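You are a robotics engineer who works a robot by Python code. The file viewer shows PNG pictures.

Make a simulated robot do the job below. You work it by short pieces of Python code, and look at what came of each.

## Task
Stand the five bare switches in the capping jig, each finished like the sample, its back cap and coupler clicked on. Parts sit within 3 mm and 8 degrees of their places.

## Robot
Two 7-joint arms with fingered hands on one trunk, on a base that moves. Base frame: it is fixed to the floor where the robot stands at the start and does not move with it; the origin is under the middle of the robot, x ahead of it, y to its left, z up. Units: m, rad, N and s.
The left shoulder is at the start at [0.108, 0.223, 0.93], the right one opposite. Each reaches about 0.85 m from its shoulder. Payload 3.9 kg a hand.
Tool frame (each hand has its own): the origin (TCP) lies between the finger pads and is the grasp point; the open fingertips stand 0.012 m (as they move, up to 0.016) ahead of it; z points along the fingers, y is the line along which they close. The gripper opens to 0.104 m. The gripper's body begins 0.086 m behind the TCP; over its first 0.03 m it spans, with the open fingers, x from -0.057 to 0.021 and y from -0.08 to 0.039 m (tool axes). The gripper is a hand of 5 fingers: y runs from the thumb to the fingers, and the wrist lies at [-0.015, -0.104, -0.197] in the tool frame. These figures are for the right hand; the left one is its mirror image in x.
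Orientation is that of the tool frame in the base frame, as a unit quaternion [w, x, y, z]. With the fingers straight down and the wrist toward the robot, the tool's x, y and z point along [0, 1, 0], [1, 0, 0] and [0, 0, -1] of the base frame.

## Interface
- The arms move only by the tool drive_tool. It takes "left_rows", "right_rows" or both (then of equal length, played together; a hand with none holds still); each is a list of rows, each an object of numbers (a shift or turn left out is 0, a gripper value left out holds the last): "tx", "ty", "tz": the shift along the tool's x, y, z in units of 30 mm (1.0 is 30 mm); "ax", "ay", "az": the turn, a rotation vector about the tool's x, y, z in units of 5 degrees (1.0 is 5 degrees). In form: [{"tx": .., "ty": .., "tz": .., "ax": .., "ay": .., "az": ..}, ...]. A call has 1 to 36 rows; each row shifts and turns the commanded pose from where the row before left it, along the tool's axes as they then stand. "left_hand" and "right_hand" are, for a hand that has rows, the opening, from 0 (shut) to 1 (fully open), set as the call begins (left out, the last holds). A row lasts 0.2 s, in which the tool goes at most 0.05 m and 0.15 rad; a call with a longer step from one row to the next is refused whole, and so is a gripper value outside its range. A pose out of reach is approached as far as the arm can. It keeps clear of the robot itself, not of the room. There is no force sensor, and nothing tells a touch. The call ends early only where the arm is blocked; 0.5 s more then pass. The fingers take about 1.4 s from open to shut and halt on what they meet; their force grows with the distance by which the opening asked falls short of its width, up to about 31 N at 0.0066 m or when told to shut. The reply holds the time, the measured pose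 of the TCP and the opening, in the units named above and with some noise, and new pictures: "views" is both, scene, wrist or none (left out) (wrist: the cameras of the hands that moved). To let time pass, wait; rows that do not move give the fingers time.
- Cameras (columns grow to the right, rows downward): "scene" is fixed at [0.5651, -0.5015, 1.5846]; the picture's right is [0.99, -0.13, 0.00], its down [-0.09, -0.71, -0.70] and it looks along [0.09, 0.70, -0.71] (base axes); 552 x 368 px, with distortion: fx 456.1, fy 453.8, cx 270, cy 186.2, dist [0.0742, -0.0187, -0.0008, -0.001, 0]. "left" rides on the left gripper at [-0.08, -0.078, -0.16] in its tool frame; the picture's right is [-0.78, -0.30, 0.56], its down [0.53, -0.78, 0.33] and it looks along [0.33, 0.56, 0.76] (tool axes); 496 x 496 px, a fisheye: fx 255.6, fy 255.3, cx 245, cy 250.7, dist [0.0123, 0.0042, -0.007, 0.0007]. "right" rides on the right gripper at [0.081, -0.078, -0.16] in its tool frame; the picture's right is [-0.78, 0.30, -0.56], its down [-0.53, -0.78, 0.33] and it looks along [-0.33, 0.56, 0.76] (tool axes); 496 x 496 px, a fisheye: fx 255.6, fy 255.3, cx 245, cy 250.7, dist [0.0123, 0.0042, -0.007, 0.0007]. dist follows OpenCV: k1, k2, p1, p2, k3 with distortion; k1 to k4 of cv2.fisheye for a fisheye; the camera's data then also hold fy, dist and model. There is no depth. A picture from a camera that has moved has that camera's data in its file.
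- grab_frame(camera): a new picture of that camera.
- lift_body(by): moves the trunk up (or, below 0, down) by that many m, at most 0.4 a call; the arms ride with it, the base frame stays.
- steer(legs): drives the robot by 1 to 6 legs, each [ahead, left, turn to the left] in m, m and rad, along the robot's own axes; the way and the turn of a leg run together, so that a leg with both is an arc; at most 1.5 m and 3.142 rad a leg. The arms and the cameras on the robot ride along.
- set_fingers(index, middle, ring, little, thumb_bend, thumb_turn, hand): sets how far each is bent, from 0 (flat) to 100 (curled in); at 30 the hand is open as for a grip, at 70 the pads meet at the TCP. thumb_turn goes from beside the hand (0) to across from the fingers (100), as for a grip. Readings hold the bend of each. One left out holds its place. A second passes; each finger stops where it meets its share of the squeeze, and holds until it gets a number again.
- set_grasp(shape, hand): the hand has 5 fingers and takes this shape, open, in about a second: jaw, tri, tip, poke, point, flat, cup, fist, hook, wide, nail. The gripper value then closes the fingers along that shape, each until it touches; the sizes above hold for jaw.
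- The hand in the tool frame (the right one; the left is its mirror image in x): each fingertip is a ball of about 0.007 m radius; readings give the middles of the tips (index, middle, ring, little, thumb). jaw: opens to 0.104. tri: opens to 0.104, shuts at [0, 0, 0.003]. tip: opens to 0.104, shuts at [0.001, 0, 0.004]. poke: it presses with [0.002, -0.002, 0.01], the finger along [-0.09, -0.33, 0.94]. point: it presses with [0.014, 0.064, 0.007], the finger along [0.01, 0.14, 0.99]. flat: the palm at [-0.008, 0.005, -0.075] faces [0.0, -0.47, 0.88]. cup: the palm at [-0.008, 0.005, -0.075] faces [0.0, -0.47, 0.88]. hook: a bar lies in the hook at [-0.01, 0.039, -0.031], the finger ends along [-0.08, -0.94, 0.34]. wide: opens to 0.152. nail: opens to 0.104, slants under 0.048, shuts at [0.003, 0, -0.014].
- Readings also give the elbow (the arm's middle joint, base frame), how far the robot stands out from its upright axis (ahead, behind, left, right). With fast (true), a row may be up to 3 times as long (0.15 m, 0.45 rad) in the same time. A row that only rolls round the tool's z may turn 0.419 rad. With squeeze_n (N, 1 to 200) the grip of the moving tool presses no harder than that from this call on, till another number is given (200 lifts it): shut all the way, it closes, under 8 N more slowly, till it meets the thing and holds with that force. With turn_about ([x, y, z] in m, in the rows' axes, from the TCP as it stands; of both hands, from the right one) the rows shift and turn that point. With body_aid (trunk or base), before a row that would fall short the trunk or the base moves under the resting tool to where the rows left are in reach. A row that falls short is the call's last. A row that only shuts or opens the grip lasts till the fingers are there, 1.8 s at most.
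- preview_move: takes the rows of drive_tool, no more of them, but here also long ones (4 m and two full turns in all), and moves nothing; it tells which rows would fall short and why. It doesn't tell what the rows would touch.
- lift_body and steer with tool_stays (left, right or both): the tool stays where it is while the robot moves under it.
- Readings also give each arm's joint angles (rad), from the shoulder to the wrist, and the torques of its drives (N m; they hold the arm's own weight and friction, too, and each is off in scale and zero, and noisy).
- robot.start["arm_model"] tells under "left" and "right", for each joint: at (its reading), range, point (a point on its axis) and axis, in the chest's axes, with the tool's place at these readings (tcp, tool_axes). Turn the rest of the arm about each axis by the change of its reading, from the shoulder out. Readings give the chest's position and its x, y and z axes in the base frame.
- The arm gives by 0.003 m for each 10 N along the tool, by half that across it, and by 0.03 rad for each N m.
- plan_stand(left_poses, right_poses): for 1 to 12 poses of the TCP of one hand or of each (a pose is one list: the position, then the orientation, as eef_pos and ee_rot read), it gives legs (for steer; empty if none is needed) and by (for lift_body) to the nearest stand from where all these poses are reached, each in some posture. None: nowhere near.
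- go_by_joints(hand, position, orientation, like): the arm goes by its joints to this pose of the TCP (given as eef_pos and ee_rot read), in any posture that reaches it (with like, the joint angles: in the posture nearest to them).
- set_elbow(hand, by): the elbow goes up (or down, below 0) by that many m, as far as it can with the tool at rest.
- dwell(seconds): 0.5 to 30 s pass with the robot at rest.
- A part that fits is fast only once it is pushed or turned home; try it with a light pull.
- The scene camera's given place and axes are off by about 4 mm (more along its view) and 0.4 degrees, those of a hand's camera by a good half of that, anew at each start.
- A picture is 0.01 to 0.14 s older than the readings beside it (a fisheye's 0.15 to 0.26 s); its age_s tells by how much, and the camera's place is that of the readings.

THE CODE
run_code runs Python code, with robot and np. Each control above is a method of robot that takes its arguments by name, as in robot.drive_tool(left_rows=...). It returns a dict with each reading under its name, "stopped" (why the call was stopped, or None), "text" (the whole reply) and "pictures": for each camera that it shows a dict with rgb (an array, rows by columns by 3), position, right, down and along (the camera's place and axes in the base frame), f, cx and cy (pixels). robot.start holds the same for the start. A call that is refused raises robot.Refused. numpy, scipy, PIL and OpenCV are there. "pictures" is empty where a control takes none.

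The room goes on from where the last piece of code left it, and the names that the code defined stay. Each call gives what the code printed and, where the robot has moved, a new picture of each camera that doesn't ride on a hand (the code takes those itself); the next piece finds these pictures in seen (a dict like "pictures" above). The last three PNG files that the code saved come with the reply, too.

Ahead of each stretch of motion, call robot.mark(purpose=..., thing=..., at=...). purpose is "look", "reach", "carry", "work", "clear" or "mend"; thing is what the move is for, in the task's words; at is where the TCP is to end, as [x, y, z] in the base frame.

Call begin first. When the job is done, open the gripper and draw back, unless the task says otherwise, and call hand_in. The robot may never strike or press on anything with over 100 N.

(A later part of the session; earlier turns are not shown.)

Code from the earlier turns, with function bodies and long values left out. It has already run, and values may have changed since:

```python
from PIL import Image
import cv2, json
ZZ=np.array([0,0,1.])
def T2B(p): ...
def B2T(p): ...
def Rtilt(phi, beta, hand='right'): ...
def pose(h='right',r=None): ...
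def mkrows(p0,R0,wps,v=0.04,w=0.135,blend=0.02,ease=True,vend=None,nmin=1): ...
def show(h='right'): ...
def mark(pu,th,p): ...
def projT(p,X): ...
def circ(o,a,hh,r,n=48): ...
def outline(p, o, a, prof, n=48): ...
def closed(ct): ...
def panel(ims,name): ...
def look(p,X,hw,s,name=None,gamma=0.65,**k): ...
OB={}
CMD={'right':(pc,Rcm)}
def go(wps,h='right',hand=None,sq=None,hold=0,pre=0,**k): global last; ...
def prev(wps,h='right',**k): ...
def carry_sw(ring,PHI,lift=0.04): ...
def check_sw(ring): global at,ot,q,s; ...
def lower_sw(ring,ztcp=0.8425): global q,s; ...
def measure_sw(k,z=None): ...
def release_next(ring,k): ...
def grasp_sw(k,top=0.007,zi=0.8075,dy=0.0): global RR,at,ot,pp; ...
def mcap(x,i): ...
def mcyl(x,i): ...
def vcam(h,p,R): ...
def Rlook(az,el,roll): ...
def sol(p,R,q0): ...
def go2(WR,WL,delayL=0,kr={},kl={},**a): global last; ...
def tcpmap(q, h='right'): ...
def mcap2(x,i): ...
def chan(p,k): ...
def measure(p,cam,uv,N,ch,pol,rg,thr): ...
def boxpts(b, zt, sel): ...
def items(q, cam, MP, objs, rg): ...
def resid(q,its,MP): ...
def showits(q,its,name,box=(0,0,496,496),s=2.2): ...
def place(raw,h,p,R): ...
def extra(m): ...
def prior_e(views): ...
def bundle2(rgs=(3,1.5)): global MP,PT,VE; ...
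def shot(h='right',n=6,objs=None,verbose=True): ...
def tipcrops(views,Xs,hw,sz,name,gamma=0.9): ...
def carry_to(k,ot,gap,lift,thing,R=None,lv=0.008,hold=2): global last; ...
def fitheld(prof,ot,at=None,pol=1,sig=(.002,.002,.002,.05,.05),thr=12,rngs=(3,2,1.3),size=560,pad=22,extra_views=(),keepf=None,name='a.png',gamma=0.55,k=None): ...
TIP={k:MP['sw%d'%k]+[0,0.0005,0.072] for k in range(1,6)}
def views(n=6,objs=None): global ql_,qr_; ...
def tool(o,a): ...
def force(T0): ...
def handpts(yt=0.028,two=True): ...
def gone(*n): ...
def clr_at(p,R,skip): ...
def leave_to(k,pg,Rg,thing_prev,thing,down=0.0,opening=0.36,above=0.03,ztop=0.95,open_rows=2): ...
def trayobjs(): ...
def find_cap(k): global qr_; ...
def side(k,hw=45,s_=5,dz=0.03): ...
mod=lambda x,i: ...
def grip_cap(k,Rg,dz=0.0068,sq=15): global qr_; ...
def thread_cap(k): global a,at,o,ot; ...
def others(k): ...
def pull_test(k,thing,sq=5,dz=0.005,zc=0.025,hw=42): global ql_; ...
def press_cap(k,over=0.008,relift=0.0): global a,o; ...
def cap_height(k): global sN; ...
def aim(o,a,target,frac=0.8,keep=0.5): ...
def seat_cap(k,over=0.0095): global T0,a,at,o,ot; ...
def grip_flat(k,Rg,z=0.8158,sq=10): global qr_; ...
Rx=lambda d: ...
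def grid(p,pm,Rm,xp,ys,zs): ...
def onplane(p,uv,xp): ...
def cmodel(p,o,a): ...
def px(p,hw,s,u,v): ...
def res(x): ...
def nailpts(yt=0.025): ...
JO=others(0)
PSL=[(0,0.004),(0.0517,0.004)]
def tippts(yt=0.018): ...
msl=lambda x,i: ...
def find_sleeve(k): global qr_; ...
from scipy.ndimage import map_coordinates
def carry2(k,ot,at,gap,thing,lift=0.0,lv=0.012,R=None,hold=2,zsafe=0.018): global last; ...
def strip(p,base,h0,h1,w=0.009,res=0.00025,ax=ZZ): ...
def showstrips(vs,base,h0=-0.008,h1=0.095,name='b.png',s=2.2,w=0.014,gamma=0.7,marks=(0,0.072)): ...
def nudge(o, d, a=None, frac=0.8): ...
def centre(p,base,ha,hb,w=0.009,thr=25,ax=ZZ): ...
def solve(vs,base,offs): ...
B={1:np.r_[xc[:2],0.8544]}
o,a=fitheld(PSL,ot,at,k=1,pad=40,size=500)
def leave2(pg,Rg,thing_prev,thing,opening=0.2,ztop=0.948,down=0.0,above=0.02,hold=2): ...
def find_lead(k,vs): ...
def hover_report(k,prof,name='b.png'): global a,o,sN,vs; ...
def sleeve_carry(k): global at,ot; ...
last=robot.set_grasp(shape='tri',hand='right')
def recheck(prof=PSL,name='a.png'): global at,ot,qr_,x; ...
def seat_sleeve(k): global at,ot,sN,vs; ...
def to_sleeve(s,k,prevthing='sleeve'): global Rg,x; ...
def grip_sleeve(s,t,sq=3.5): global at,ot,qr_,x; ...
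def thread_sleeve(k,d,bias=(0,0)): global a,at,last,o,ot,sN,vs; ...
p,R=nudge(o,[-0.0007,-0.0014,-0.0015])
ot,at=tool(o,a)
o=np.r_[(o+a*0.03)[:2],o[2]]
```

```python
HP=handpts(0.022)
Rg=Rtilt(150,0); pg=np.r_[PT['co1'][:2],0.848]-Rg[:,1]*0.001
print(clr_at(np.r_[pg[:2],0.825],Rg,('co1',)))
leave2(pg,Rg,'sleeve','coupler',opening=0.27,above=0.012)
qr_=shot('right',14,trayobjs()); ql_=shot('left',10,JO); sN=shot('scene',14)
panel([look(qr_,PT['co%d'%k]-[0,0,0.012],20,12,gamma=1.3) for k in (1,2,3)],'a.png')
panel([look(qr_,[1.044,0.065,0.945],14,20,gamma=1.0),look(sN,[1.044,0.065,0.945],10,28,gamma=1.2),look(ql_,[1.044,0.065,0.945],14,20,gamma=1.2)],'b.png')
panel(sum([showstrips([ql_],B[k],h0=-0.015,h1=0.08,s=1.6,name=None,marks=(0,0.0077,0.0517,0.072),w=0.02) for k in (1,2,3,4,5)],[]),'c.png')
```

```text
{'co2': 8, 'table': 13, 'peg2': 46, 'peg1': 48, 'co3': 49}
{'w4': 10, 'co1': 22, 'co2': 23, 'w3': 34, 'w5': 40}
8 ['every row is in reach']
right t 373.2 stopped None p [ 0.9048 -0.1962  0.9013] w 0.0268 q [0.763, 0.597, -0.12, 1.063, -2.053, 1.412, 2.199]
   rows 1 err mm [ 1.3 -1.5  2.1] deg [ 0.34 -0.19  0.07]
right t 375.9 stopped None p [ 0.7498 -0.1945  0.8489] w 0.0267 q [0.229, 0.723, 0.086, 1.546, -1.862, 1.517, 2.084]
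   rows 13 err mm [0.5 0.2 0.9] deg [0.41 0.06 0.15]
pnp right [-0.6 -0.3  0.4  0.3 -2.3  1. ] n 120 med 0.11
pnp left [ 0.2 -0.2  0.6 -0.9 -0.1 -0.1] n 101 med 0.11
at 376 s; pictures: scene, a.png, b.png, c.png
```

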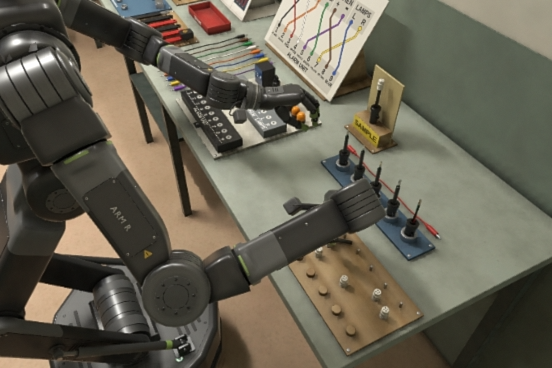

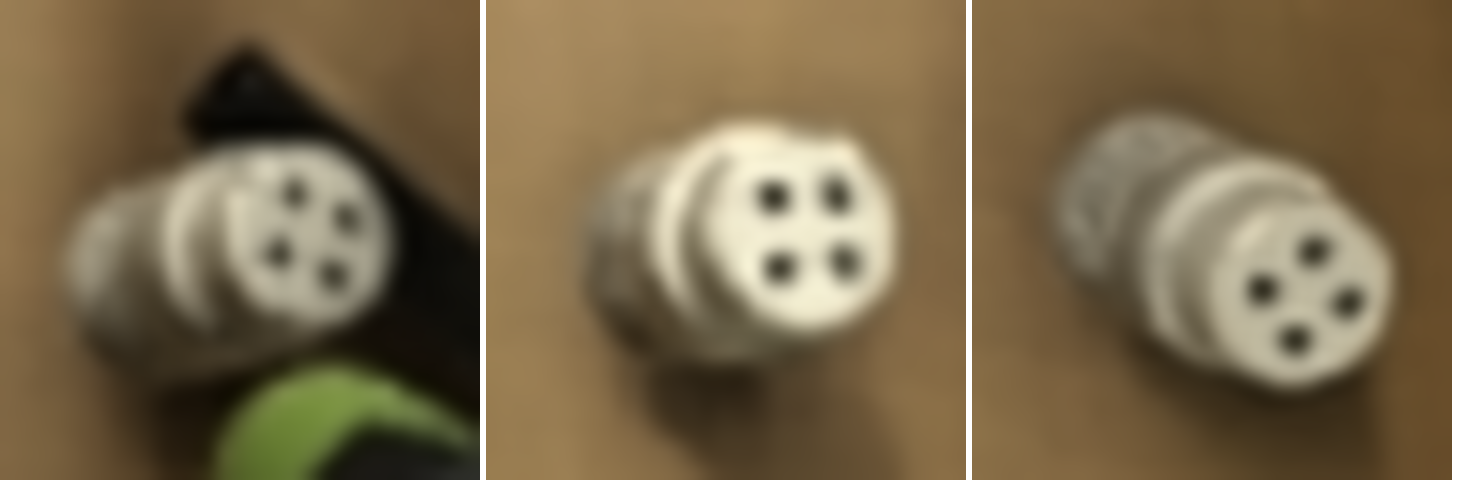

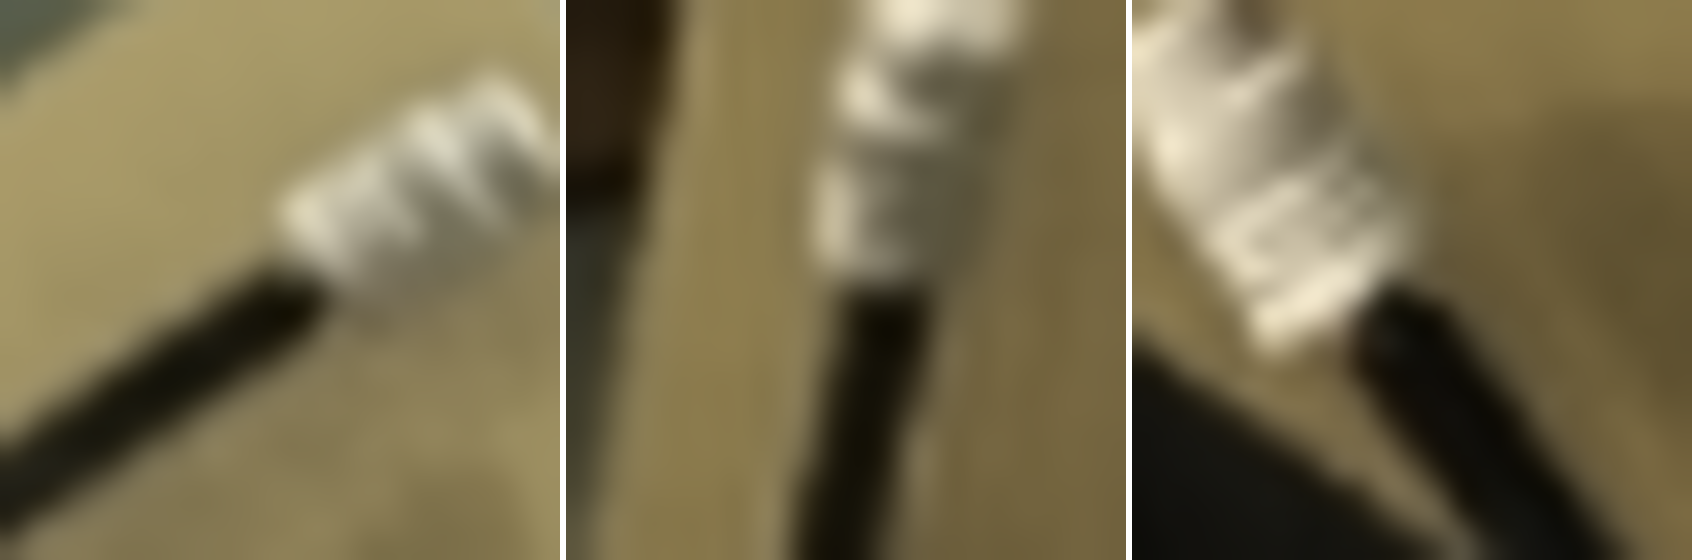

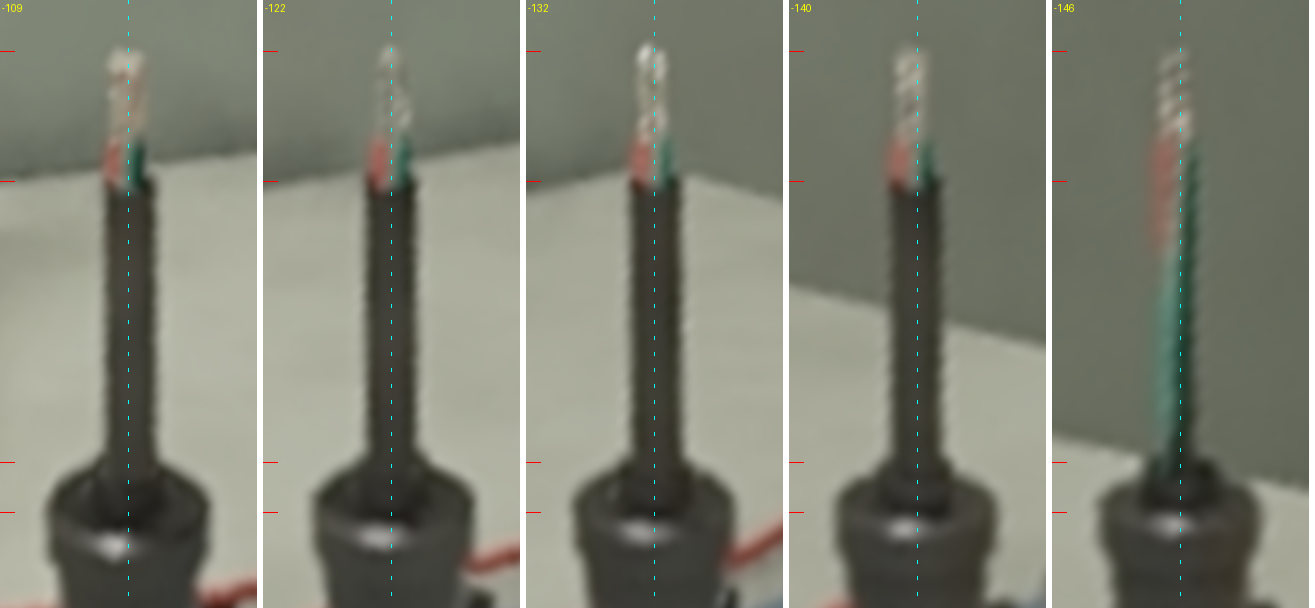

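```python
sN=shot('scene',30); qr_=shot('right',24,trayobjs()); ql_=shot('left',16,JO)
def tight(p,X,hw,s):
    c=projT(p,X)[0]; a_=p['rgb'][int(c[1]-hw):int(c[1]+hw),int(c[0]-hw):int(c[0]+hw)].astype(np.float32).mean(2); lo,hi=np.percentile(a_,[30,100])
    return Image.fromarray(np.clip((cv2.resize(a_,None,fx=s,fy=s,interpolation=cv2.INTER_CUBIC)-lo)/(hi-lo)*255,0,255).astype(np.uint8)).convert('RGB')
ST=np.array([1.044,0.065,0.962])
panel([tight(sN,ST,9,26),tight(qr_,ST,12,20),tight(ql_,ST,12,20)],'a.png')
panel([tight(sN,PT['co%d'%k],9,22) for k in (2,3,4,5)],'b.png')
panel(showstrips([qr_,ql_,sN],np.array([1.044,0.065,0.88]),h0=-0.02,h1=0.1,s=1.8,name=None,w=0.02,gamma=1.0),'c.png')
```

```text
pnp right [-0.6 -0.3  0.4  0.2 -2.3  1.1] n 120 med 0.1
pnp left [ 0.3 -0.2  0.7 -1.  -0.  -0.2] n 100 med 0.12
at 376 s; pictures: a.png, b.png, c.png
```

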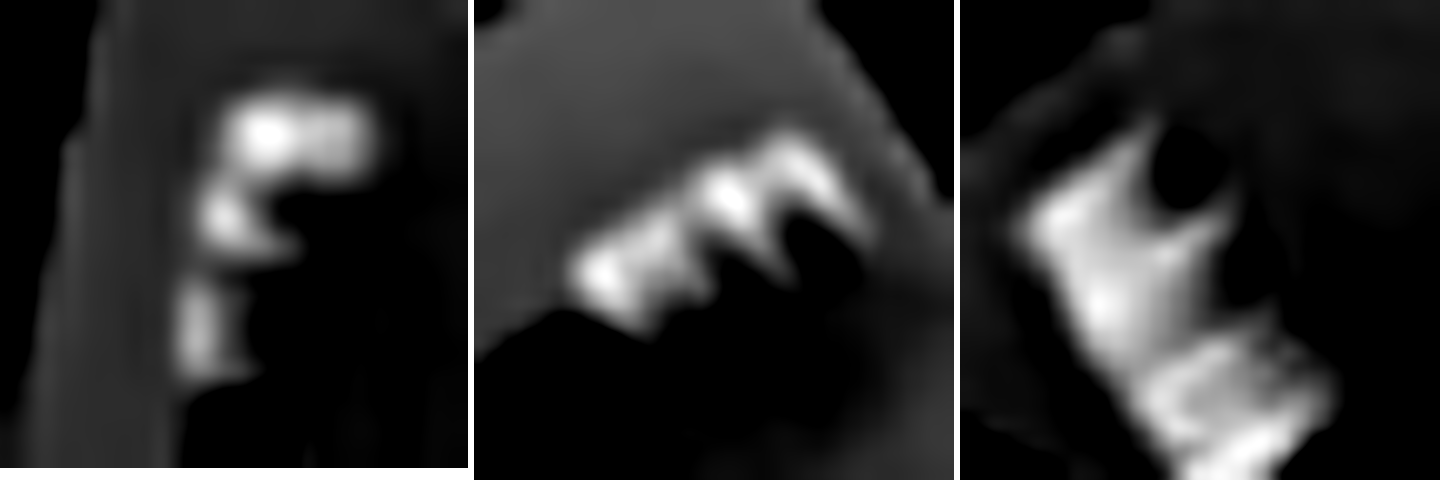

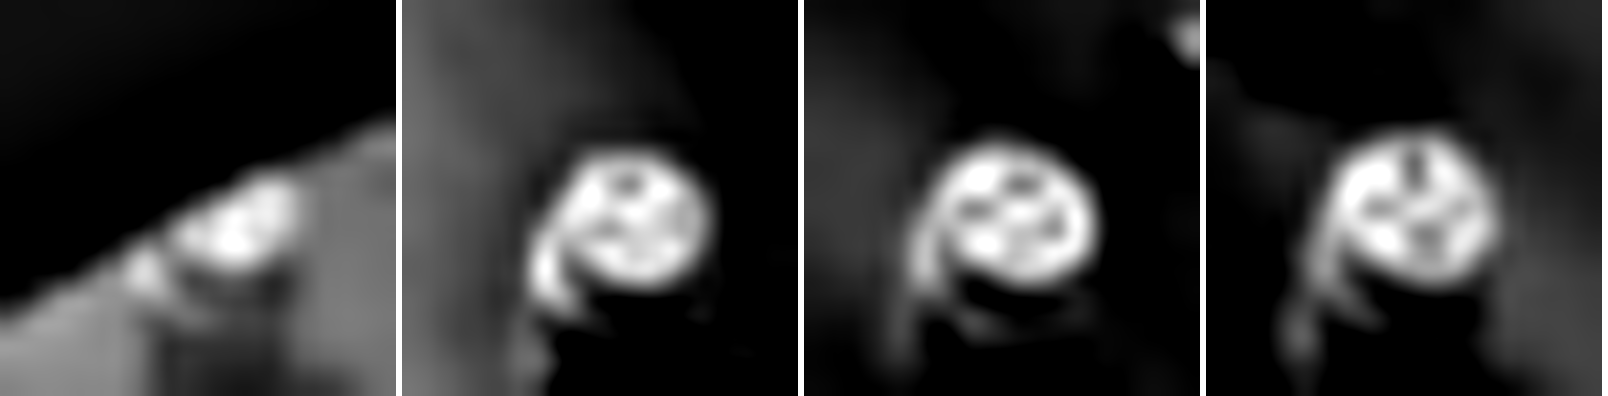

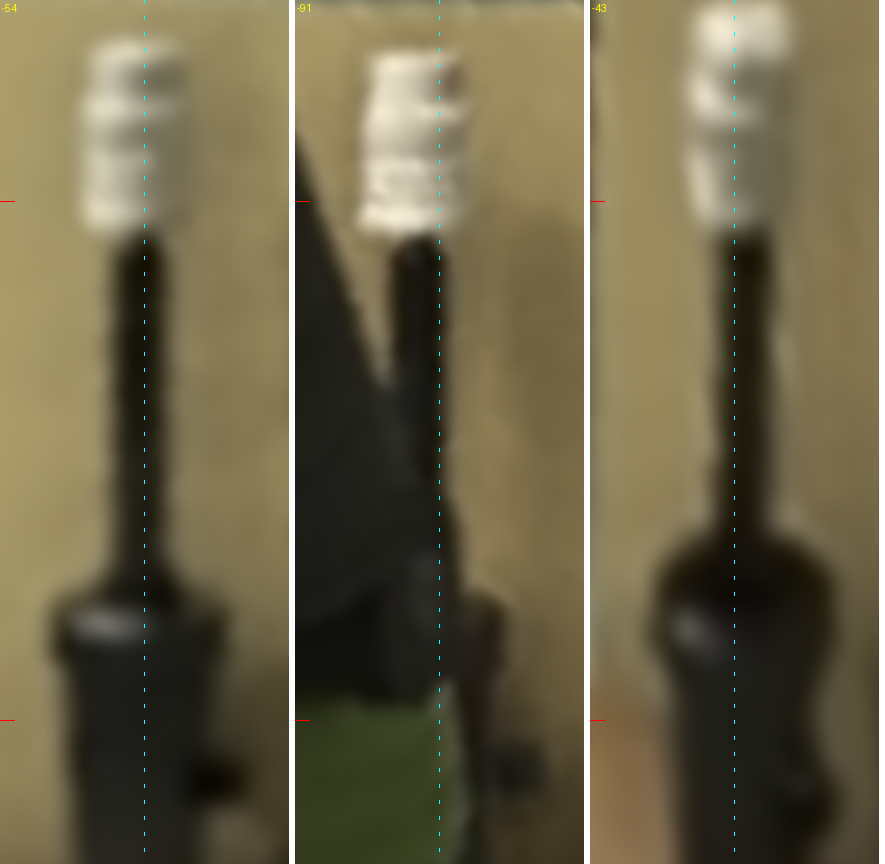

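```python
found=[]
def walk(n,v,d=0):
    if isinstance(v,dict):
        if 'rgb' in v and 'position' in v: found.append((n,v)); return
        if d<3 and len(v)<60:
            for k_,w_ in list(v.items()): walk(n+'[%r]'%(k_,),w_,d+1)
    elif isinstance(v,(list,tuple)) and d<3 and len(v)<40:
        for k_,w_ in enumerate(v): walk(n+'[%d]'%k_,w_,d+1)
for n_,v_ in list(globals().items()):
    if not n_.startswith('__') and n_!='found': walk(n_,v_)
ST=np.array([1.0465,0.068,0.9725]); cand=[]; ids=set()
for n_,v_ in found:
    if id(v_['rgb']) in ids: continue
    ids.add(id(v_['rgb']))
    try:
        c=B2T(v_['position']); d=ST-c; D=np.linalg.norm(d); el=np.degrees(np.arcsin(-d[2]/D)); uv=projT(v_,ST)[0]
        if 10<uv[0]<v_['rgb'].shape[1]-10 and 10<uv[1]<v_['rgb'].shape[0]-10 and (T2B(d)@np.array(v_['along']))>0: cand.append((v_['f']/D*np.sin(np.radians(el))/1000,n_,round(D,2),round(el),v_))
    except Exception as e: pass
cand.sort(key=lambda t:-t[0]); print([(round(c[0],2),)+c[1:4] for c in cand[:12]])
panel([look(c[4],ST,14,10,gamma=1.3) for c in cand[:6]],'a.png')
```

```text
[(np.float64(0.28), "P1['right']", np.float64(0.69), 48), (np.float64(0.26), "P1['left']", np.float64(0.75), 49), (np.float64(0.2), 'sN', np.float64(1.17), 31), (np.float64(0.2), 'vs[2]', np.float64(1.17), 31), (np.float64(0.2), 'v_', np.float64(1.17), 31), (np.float64(0.2), 'QS[2][1]', np.float64(1.17), 31), (np.float64(0.2), 's4', np.float64(1.17), 31), (np.float64(0.2), 'ss', np.float64(1.17), 31), (np.float64(0.2), "seen['scene']", np.float64(1.18), 31), (np.float64(0.2), "P['scene']", np.float64(1.18), 31), (np.float64(0.2), "P0['scene']", np.float64(1.18), 31), (np.float64(0.2), "V['S2'][1]", np.float64(1.18), 31)]
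at 376 s; pictures: a.png
```

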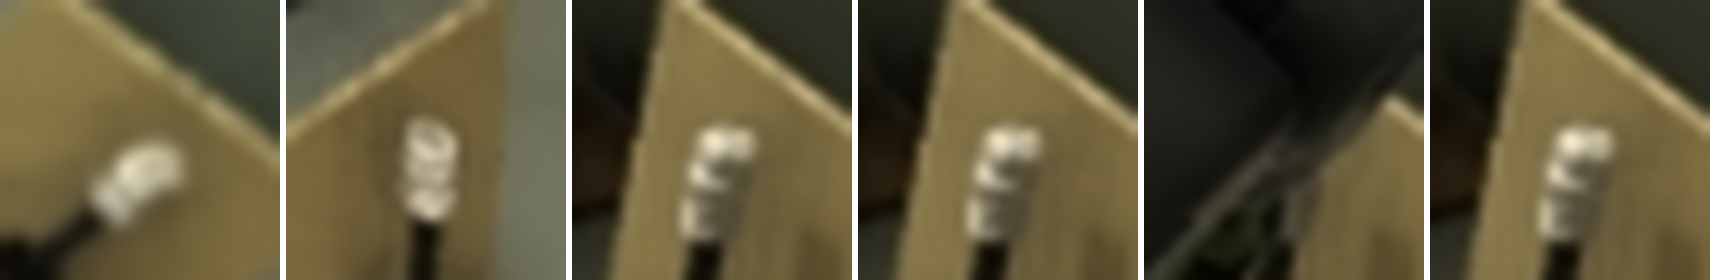

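```python
from scipy.ndimage import gaussian_filter
def holes(p,X,ax=ZZ,rng=0.004,show=False):
    # fit the four dark holes on the face centred near X; returns centre, pattern angle (mod 90), radius, score
    G=p['rgb'].astype(float).mean(2); e1=np.cross([0,1,0],ax); e1/=np.linalg.norm(e1); e2=np.cross(ax,e1)
    def sc(x):
        th=x[2]+np.arange(8)*np.pi/4; P_=X+x[0]*e1+x[1]*e2+x[3]*(np.cos(th)[:,None]*e1+np.sin(th)[:,None]*e2); P_=np.vstack([P_,X+x[0]*e1+x[1]*e2])
        uv=projT(p,P_); c0=np.floor(uv.min(0)).astype(int)-4; g=map_coordinates(G[c0[1]:c0[1]+30,c0[0]:c0[0]+30],[uv[:,1]-c0[1],uv[:,0]-c0[0]],order=3)
        return (g[0:8:2].mean()+g[0:8:2].max())/2-(g[1:8:2].mean()+g[8]+g[1:8:2].min())/3
    best=min(((sc([a_,b_,t_,0.0033]),a_,b_,t_) for a_ in np.arange(-rng,rng+1e-9,0.001) for b_ in np.arange(-rng,rng+1e-9,0.001) for t_ in np.radians(np.arange(0,90,15))))
    from scipy.optimize import minimize
    s=minimize(lambda y:sc(y*[.001,.001,.3,.001]),np.array([best[1]/.001,best[2]/.001,best[3]/.3,3.3]),method='Nelder-Mead',options=dict(initial_simplex=np.array([best[1]/.001,best[2]/.001,best[3]/.3,3.3])+np.vstack([np.zeros(4),np.eye(4)*0.3])))
    x=s.x*[.001,.001,.3,.001]; return X+x[0]*e1+x[1]*e2,np.degrees(x[2])%90,x[3],s.fun
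PCO=[(0,0.0071),(0.0095,0.0071),(0.0098,0.0066),(0.014,0.0066),(0.0142,0.0075),(0.016,0.0075),(0.0162,0.0063),(0.0236,0.0063)]
def comodel(p,o,a): return [closed(outline(p,o,a,PCO)),closed(projT(p,circ(o,a,0.0236,0.0063,30)))]
ims=[]
for k in (1,2,3,4):
    X,th,r,s=holes(qr_,np.r_[PT['co%d'%k][:2],0.8294]); print(k,X,PT['co%d'%k],round(th),round(r*1000,2),round(s))
    ims.append(look(qr_,X-[0,0,0.012],20,10,lines=comodel(qr_,X-[0,0,0.0236],ZZ),gamma=0.9))
panel(ims,'a.png')
```

```text
1 [ 0.7483 -0.1943  0.8294] [ 0.7497 -0.1938  0.8292] 22 3.12 -80
2 [ 0.7137 -0.2067  0.8294] [ 0.7135 -0.2067  0.8291] 45 3.12 -135
3 [ 0.7194 -0.2888  0.8294] [ 0.7195 -0.2886  0.8291] 68 3.13 -118
4 [ 0.7573 -0.3423  0.8294] [ 0.7579 -0.3422  0.8281] 51 3.14 -89
at 376 s; pictures: a.png
```

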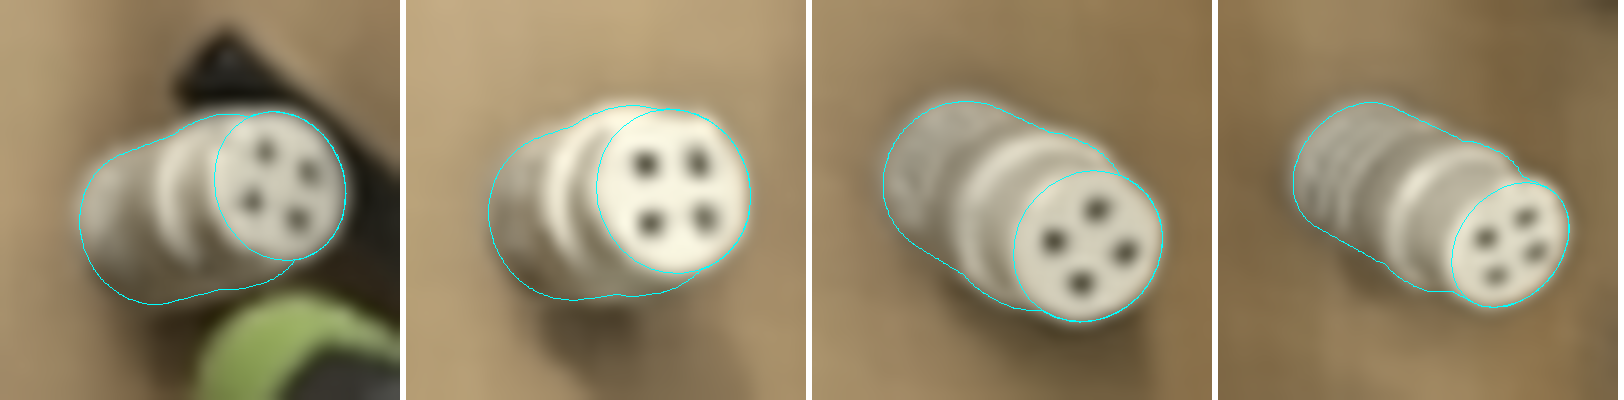

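```python
CO={}
for k in (1,2,3,4,5):
    X,th,r,s=holes(qr_,np.r_[PT['co%d'%k][:2],0.8294]); CO[k]=(X,th); print(k,X,round(th),round(r*1000,2),round(s))
OB['co1']=(CO[1][0][0],CO[1][0][1],0.008,0.83)
HP=handpts(0.019)
for phi in (127,132,137,142): print(phi,clr_at(np.r_[CO[1][0][:2],0.829],Rtilt(phi,0),('co1',)))
for k,phis in ((1,(155,160)),(2,(150,160)),(3,(125,150)),(4,(120,145)),(5,(115,140))):
    for phi in phis:
        R=Rtilt(phi,0); print(k,phi,end=' '); prev([(np.r_[0.8,-0.15,0.96],Rtilt(140,0)),(B[k]+[0,0,0.11],R),(B[k]+[0,0,0.06],R)])
```

```text
1 [ 0.7483 -0.1943  0.8294] 22 3.12 -80
2 [ 0.7137 -0.2067  0.8294] 45 3.12 -135
3 [ 0.7194 -0.2888  0.8294] 68 3.13 -118
4 [ 0.7573 -0.3423  0.8294] 51 3.14 -89
5 [ 0.7485 -0.3708  0.8294] 36 1.25 -13
127 {'co2': -1, 'table': 17, 'peg1': 41, 'peg2': 45, 'co3': 59}
132 {'co2': 1, 'table': 17, 'peg1': 43, 'peg2': 45, 'co3': 57}
137 {'co2': 2, 'table': 17, 'peg1': 44, 'peg2': 46, 'co3': 55}
142 {'co2': 4, 'table': 17, 'peg1': 46, 'peg2': 47, 'co3': 54}
1 155 10 ['every row is in reach']
1 160 10 ['every row is in reach']
2 150 9 ['every row is in reach']
2 160 9 ['every row is in reach']
3 125 8 ['every row is in reach']
3 150 8 ['every row is in reach']
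4 120 9 ['every row is in reach']
4 145 9 ['every row is in reach']
5 115 9 ['every row is in reach']
5 140 9 ['every row is in reach']
at 376 s; pictures: scene
```

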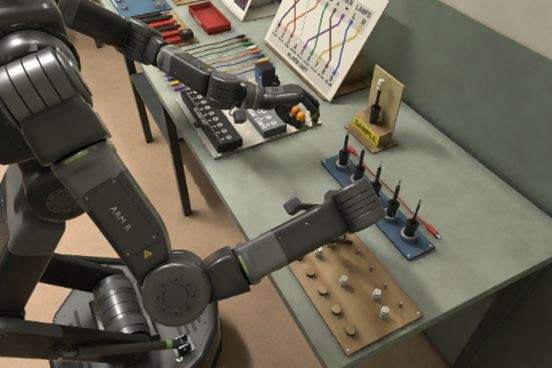

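```python
def find_co(k,X=None):
    global qr_
    qr_=shot('right',6,trayobjs()); pm,Rm=tcpmap(qr_)
    X,th,r,s=holes(qr_,CO[k][0] if X is None else X,rng=0.003); t=Rm.T@(X-pm); print('map-cmd',((pm-CMD['right'][0])*1000).round(1),'top',X,round(th),round(r*1000,2),round(s),'in tool',t,last['right_fingertips'])
    return X,th,t,look(qr_,X-[0,0,0.012],36,8,lines=comodel(qr_,X-[0,0,0.0236],ZZ),gamma=0.8)
Rg=Rtilt(143,0); pg=np.r_[CO[1][0][:2],0.8283]-Rg[:,1]*0.001-[0.0006,0,0]
mark('reach','coupler',pg); go([(pg+[0,0,0.014],Rg),(pg,Rg)],hand=0.235,v=0.007,w=0.07,blend=0.002,hold=2)
X,th,t,im=find_co(1); im.save('a.png')
```

```text
right t 377.4 stopped None p [ 0.7481 -0.1952  0.8286] w 0.0267 q [0.157, 0.695, 0.115, 1.573, -1.918, 1.426, 2.157]
   rows 7 err mm [ 1.1 -0.1  0.3] deg [ 0.36 -0.06  0.11]
pnp right [-0.4  0.1 -0.6  0.7 -0.8 -0.4] n 115 med 0.11
map-cmd [0.3 0.  0.4] top [ 0.7485 -0.1943  0.8294] 21 3.16 -88 in tool [-0.0004  0.0013 -0.0007] [[0.0085, 0.0194, 0.0034], [-0.0093, 0.0195, 0.004], [-0.0248, -0.0073, -0.0548], [-0.037, -0.0075, -0.0624], [0.0007, -0.0205, 0.0032]]
at 377 s; pictures: scene, a.png
```

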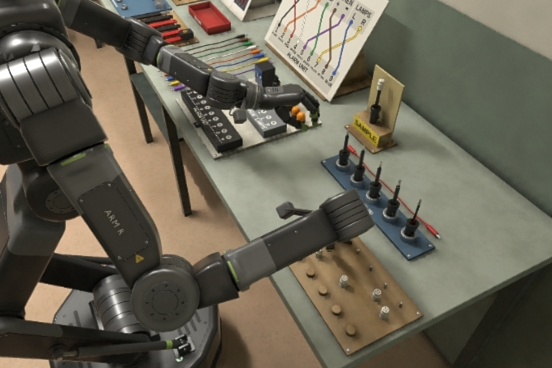

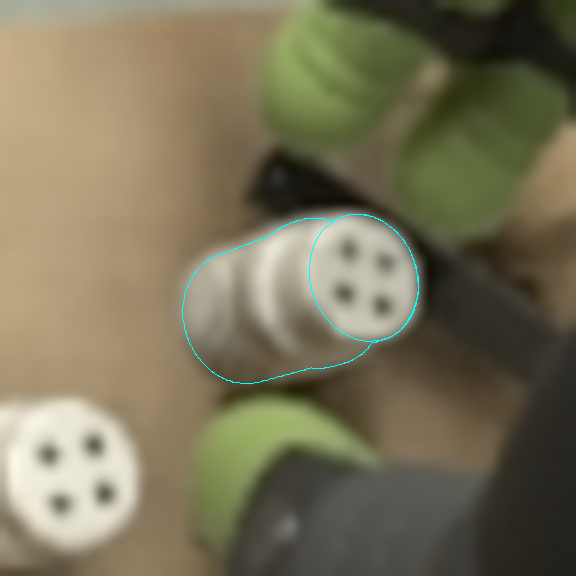

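```python
def grip_co(k,sq=4,lift=0.014):
    global ot,at,thT
    go([],hand=0.0,sq=sq,hold=2); gone('co%d'%k); X,th,t,i1=find_co(k); ims=[i1]
    ft=np.array(last['right_fingertips']); span=(ft[0,1]+ft[1,1])/2-ft[4,1]; print('span',span)
    if 0.018<span<0.027 and np.hypot(t[0],t[1])<0.004:
        pc,Rc_=CMD['right']; mark('carry','coupler',pc+[0,0,lift]); go([(pc+[0,0,lift],Rc_)],v=0.007,hold=1)
        X,th,t,i2=find_co(k,X+[0,0,lift]); ims.append(i2)
    pm,Rm=tcpmap(qr_); ot=t+[0,0,0.0236]; at=np.array([0,0,-1.]); thT=(th-np.degrees(np.arctan2(Rm[1,0],Rm[0,0])))%90; print('holes vs heading',thT,'-> place at',(45-thT)%90+90)
    panel(ims,'a.png')
grip_co(1)
```

```text
right t 379.3 stopped None p [ 0.7481 -0.1953  0.8289] w 0.0072 q [0.157, 0.696, 0.117, 1.574, -1.918, 1.426, 2.159]
   rows 2 err mm [ 1.  -0.2  0.6] deg [ 0.36 -0.06  0.11]
pnp right [-0.5  0.2 -0.5  0.8 -0.9  0. ] n 115 med 0.1
map-cmd [ 0.2 -0.1  0.6] top [ 0.7478 -0.1952  0.8294] 21 3.05 -74 in tool [-0.0004  0.0004 -0.0005] [[0.0089, 0.0089, 0.0037], [-0.0079, 0.009, 0.0039], [-0.0248, -0.0067, -0.0615], [-0.0364, -0.0084, -0.0651], [0.0012, -0.0132, 0.0032]]
span 0.02215
right t 380.5 stopped None p [ 0.7484 -0.1953  0.8427] w 0.0071 q [0.168, 0.71, 0.122, 1.597, -1.908, 1.447, 2.185]
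   rows 5 err mm [ 1.4 -0.2  0.4] deg [ 0.36 -0.06  0.11]
pnp right [-0.5  0.4 -0.   0.3 -1.4 -0.4] n 124 med 0.1
map-cmd [ 0.7 -0.3 -0.2] top [ 0.7476 -0.1954  0.8434] 20 3.03 -75 in tool [ 0.0001 -0.0001 -0.0013] [[0.0089, 0.0089, 0.0037], [-0.0079, 0.009, 0.0039], [-0.0246, -0.0065, -0.0623], [-0.0364, -0.0072, -0.0681], [0.0012, -0.0132, 0.0032]]
holes vs heading 56.65377133002326 -> place at 168.34622866997674
at 381 s; pictures: scene, a.png
```

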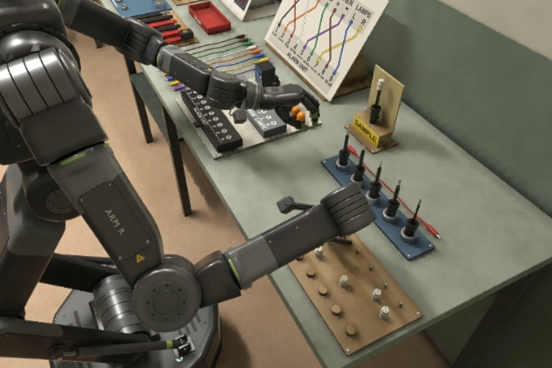

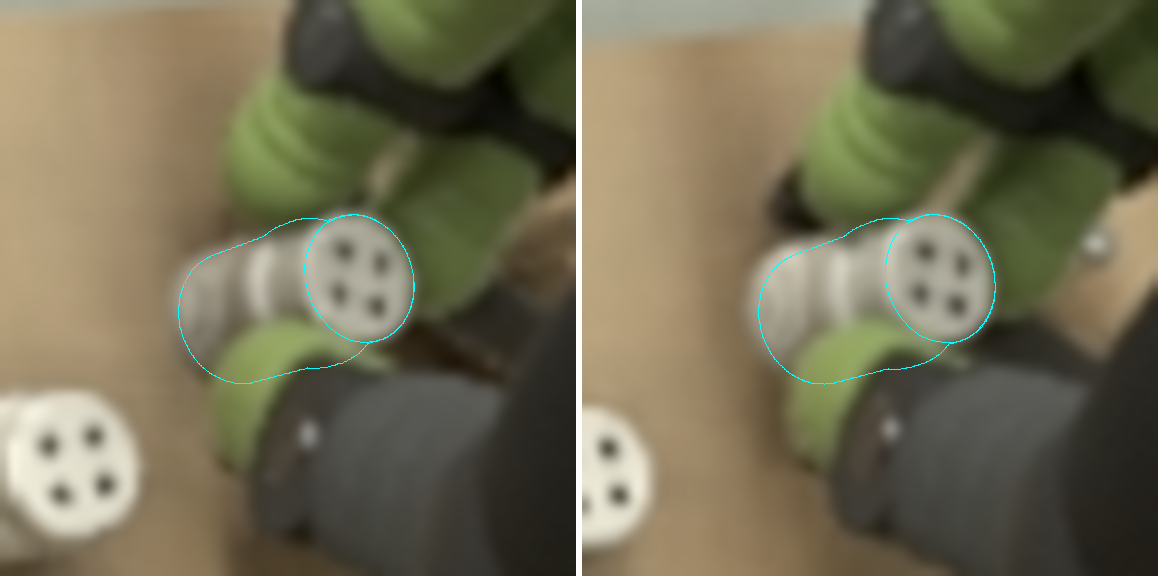

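```python
ot=np.array([0.001,0.0012,0.0226]); at=np.array([-0.04,-0.05,-1.]); HP=handpts(0.013)
carry2(1,ot+Rtilt(165,0).T@[-0.0003,-0.0004,0],at,0.005,'coupler',lift=0.012,lv=0.016,R=Rtilt(165,0))
views(10); sN=shot('scene',12); vs=[qr_,ql_,sN]
o,a=fitheld(PCO,ot,at,pol=-1,thr=8,k=1,pad=25,size=560,gamma=0.9)
showstrips(vs,B[1],h0=0.04,h1=0.11,s=2.5,w=0.016,gamma=0.9)
look(qr_,ST,20,14,'c.png',gamma=1.2)
```

```text
{'w1': 18, 'co2': 18, 'sample': 28, 'table': 42, 'w2': 42}
11 ['every row is in reach']
right t 383.6 stopped None p [ 0.91   -0.0064  0.9563] w 0.0066 q [0.986, 0.361, -0.398, 1.103, -2.039, 1.623, 2.133]
err [ 1.  -0.1  2.8] [[0.0092, 0.0099, 0.0036], [-0.0094, 0.0088, 0.0036], [-0.0246, -0.0065, -0.0623], [-0.0364, -0.0072, -0.0681], [0.0012, -0.0132, 0.0032]]
pnp right [-0.4 -0.2 -0.2 -1.4 -1.   2.6] n 126 med 0.18
pnp left [ 0.3 -0.2  0.7 -0.9 -0.2 -0.3] n 100 med 0.1
fit [ 0.9103 -0.0068  0.9326 -0.057   0.0272] sd [ 0.18  0.15  0.12 12.39 12.62] n [24, 36] med 0.3
in tool [-0.0003  0.0008  0.0234] [ 0.0332 -0.0226 -0.9992] tilt deg [-3.3  1.6] ('to tip mm', array([ 0.8, -0.5,  6.3]))
at 384 s; pictures: scene, a.png, b.png, c.png
```

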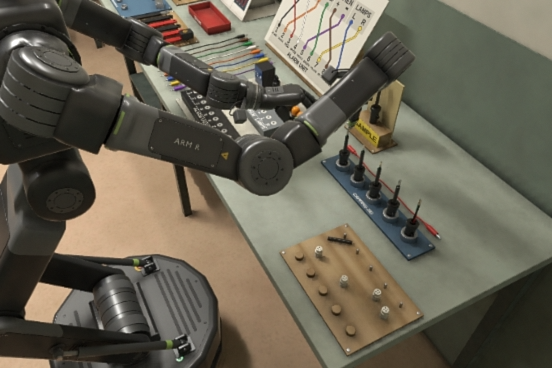

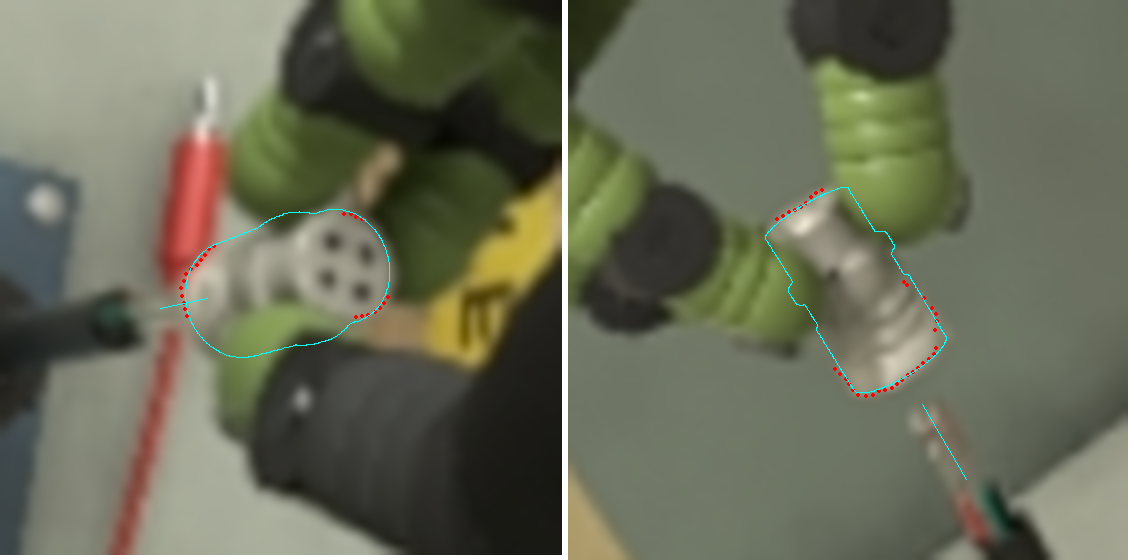

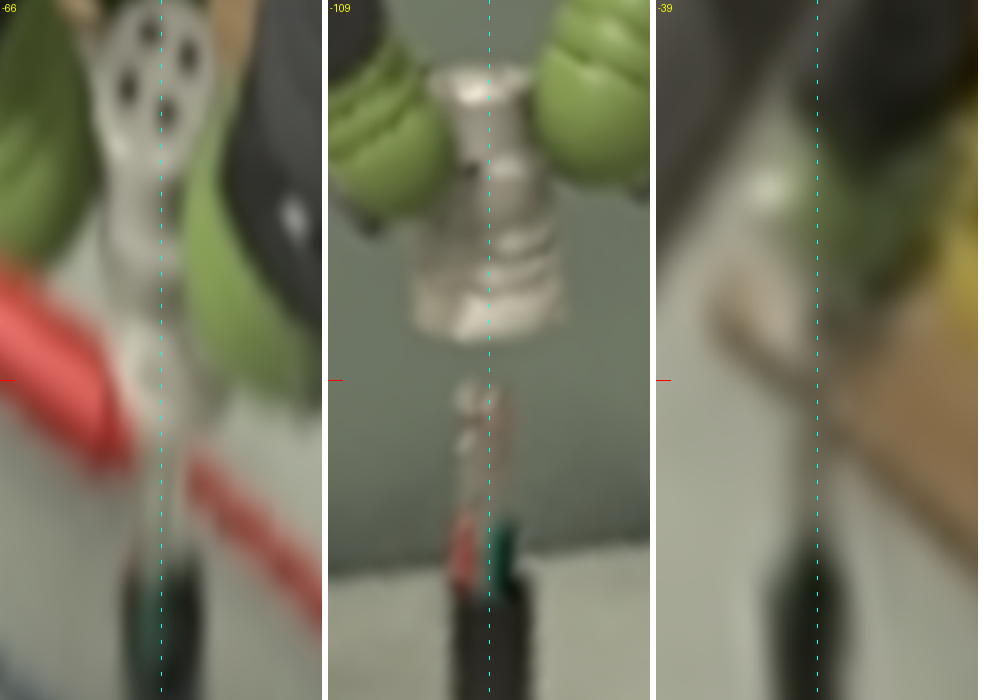

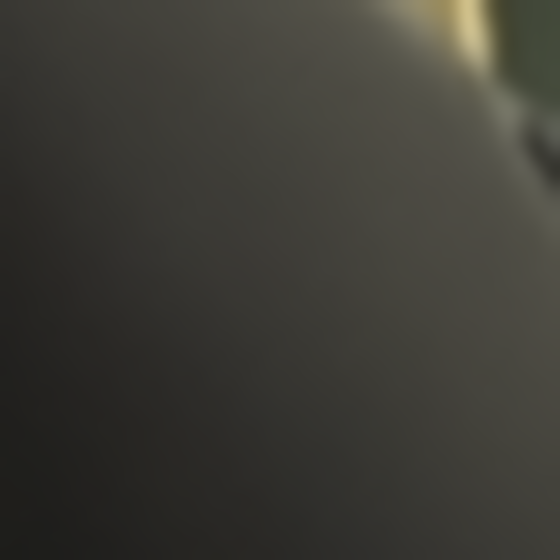

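```python
a=np.array([-0.045,0.033,1.0]); a/=np.linalg.norm(a)
p,R=nudge(o,[-0.0006,0.0005,-0.0035],a,0.9); ot,at=tool(o,a); go([(p,R)],v=0.002,w=0.02,hold=2)
def co_view(k,h0=0.04,h1=0.11,s=2.5,fit=True):
    global vs,sN,o,a
    views(10); sN=shot('scene',10); vs=[qr_,ql_,sN]
    if fit: o,a=fitheld(PCO,ot,at,pol=-1,thr=8,k=k,pad=25,size=450,gamma=0.9,sig=(.001,.001,.001,.02,.02))
    pm,Rm=tcpmap(qr_); o_=pm+Rm@ot; print('model bottom - tip',((o_-TIP[k])*1000).round(1))
    X,th,r,s_=holes(qr_,o_+Rm@at*0.0236,rng=0.002); print('top-B',((X-B[k])*1000).round(1),'holes',round(th),round(s_))
    showstrips(vs,B[k],h0=h0,h1=h1,s=s,w=0.016,gamma=0.9,marks=(0,0.0517,0.072,0.0753))
co_view(1)
```

```text
right t 384.9 stopped None p [ 0.911  -0.0078  0.9517] w 0.0055 q [1.004, 0.351, -0.393, 1.035, -2.016, 1.632, 2.112]
   rows 6 err mm [ 1.6 -1.4  1.6] deg [ 0.24 -0.07 -0.09]
pnp right [-0.3 -0.1  0.2 -0.4 -0.9  1.4] n 129 med 0.2
pnp left [ 0.3 -0.1  0.7 -1.  -0.4 -0.3] n 99 med 0.11
fit [ 0.9109 -0.0075  0.9274  0.0021 -0.006 ] sd [0.12 0.12 0.11 7.34 8.09] n [31, 35] med 0.19
in tool [-0.0006  0.0008  0.0239] [ 0.0125 -0.0229 -0.9997] tilt deg [ 0.1 -0.3] ('to tip mm', array([ 1.4, -1.2,  1. ]))
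model bottom - tip [ 1.2 -1.1  1.5]
top-B [ 2.2 -1.2 97.1] holes 43 -75
at 385 s; pictures: scene, a.png, b.png
```

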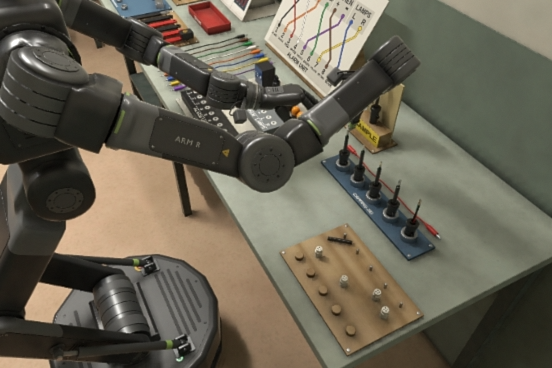

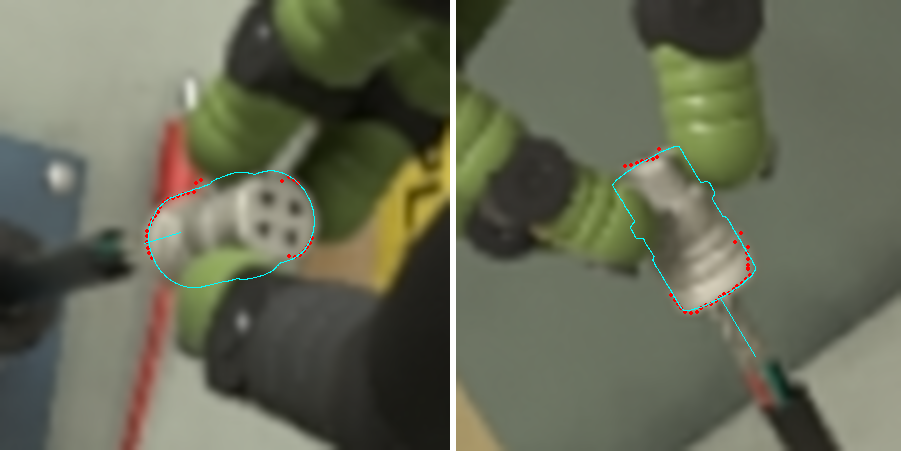

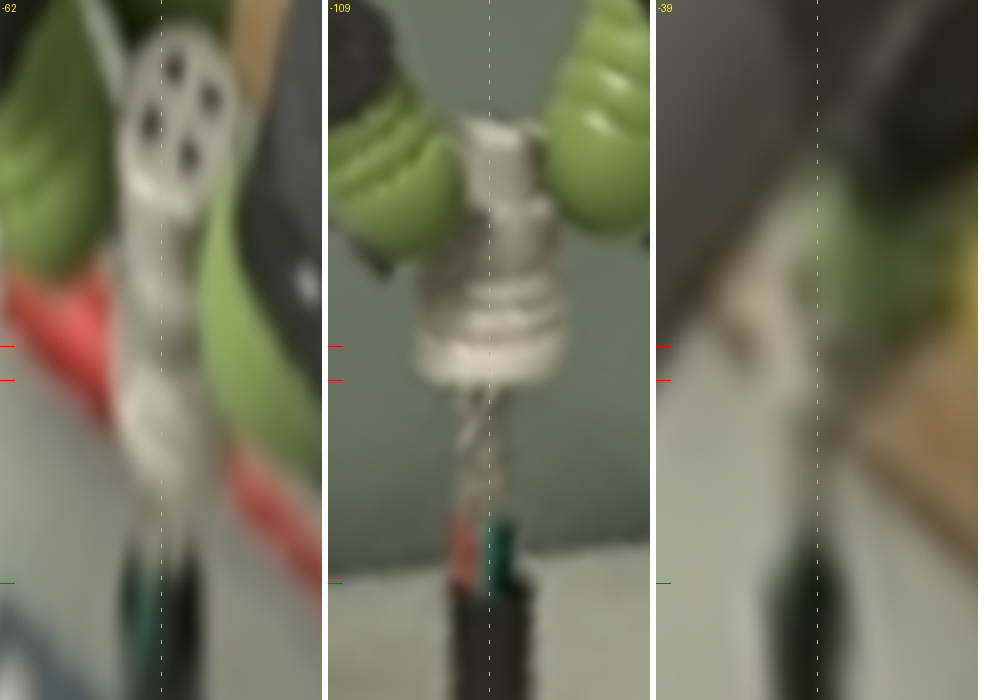

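```python
ot,at=tool(o,a); pc,Rc_=CMD['right']; T0=np.array(last['right_joint torques'])
p0=pc+[-0.0007,0.0008,0]; p=p0-[0,0,0.013]
mark('carry','coupler',p-[0,0,0.008])
last=robot.drive_tool(right_rows=mkrows(pc,Rc_,[(p0,Rc_)],ease=False)+mkrows(p0,Rc_,[(p,Rc_)],v=0.003)+[{'tx':0.0}]*2); CMD['right']=(p,Rc_); show(); print('err',((pose()[0]-p)*1000).round(1),force(T0),last['right_fingertips'])
co_view(1,h0=0.0,h1=0.1,s=2)
```

```text
right t 386.8 stopped None p [ 0.9093 -0.0064  0.938 ] w 0.0055 q [0.981, 0.351, -0.396, 1.037, -2.018, 1.611, 2.101]
err [ 0.7 -0.7  0.9] [-0.6 -0.5  0.4] [[0.0075, 0.0085, 0.0043], [-0.0094, 0.0088, 0.0036], [-0.0246, -0.0065, -0.0623], [-0.0364, -0.0072, -0.0681], [0.0002, -0.0125, 0.0029]]
pnp right [-0.2 -0.5 -0.5 -0.2 -1.2  1.2] n 121 med 0.12
pnp left [ 0.3 -0.1  0.6 -0.9 -0.2 -0.3] n 100 med 0.1
fit [ 0.9081 -0.0069  0.9149 -0.0042  0.0518] sd [ 0.12  0.13  0.11  9.   10.41] n [36, 29] med 0.22
in tool [-0.0001 -0.0004  0.0234] [ 0.0318  0.031  -0.999 ] tilt deg [-0.2  3. ] ('to tip mm', array([ -1.4,  -0.6, -11.5]))
model bottom - tip [ -0.6   0.4 -12. ]
top-B [ 0.4  0.6 83.6] holes 43 -78
at 387 s; pictures: scene, a.png, b.png
```

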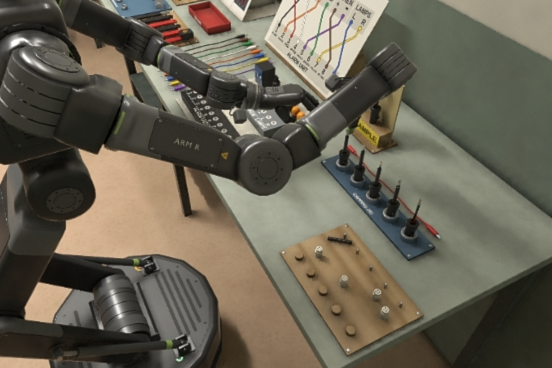

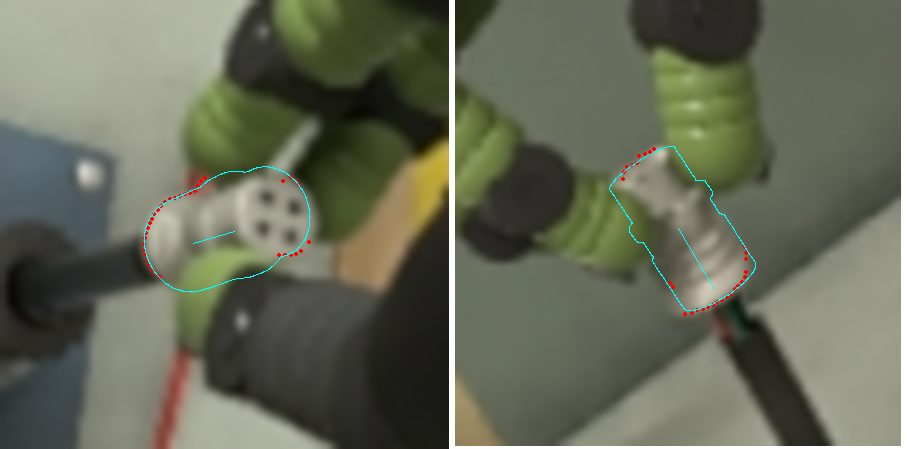

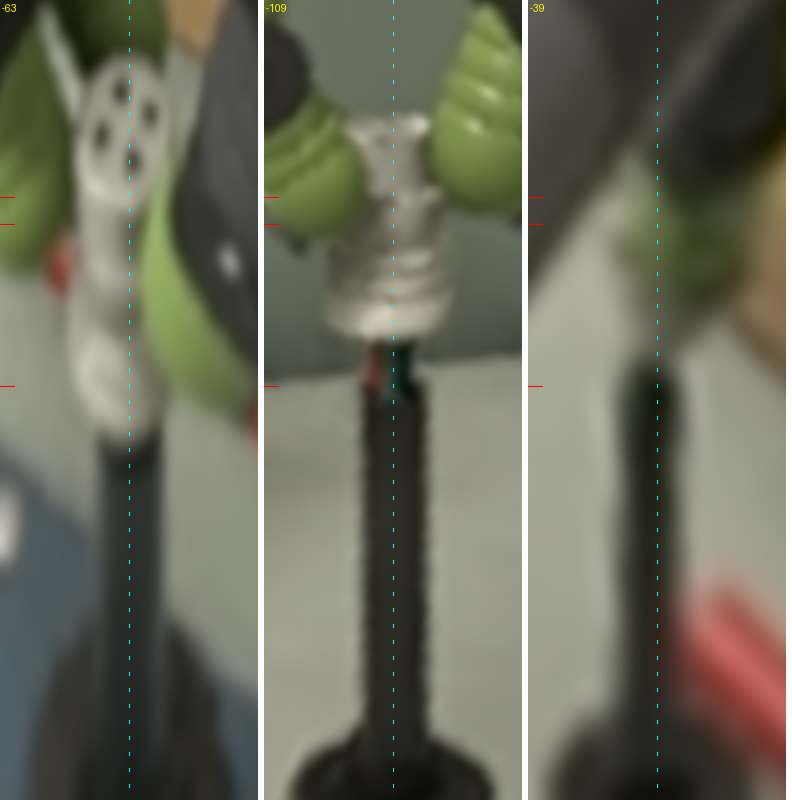

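```python
at=np.array([0.0125,-0.02,-1.]); ot=np.array([-0.0005,0.0005,0.0237]); pc,Rc_=CMD['right']
p=pc+[0.0002,0,-0.0125]; mark('work','coupler',pc-[0,0,0.008])
go([(p,Rc_)],hand=0.0,sq=14,v=0.003,pre=1,hold=2); print(force(T0),last['right_fingertips'])
co_view(1,h0=-0.01,h1=0.09,s=2,fit=False)
```

```text
right t 388.7 stopped None p [ 0.9098 -0.0056  0.9336] w 0.0058 q [0.979, 0.347, -0.4, 1.018, -2.016, 1.592, 2.084]
   rows 9 err mm [1. 0. 9.] deg [ 0.5  -0.39 -0.09]
[-0.6 -0.5 10.7] [[0.0086, 0.008, 0.0044], [-0.0102, 0.0076, 0.0028], [-0.025, -0.0051, -0.0655], [-0.0367, -0.0057, -0.0697], [-0.0015, -0.0109, 0.0023]]
pnp right [-0.2 -0.1  0.4 -0.4  0.2  1.1] n 116 med 0.19
pnp left [ 0.3 -0.1  0.5 -1.  -0.3 -0.4] n 100 med 0.12
model bottom - tip [  0.6   1.1 -16.9]
top-B [ 2.8  2.9 78.7] holes 45 -56
at 389 s; pictures: scene, b.png
```

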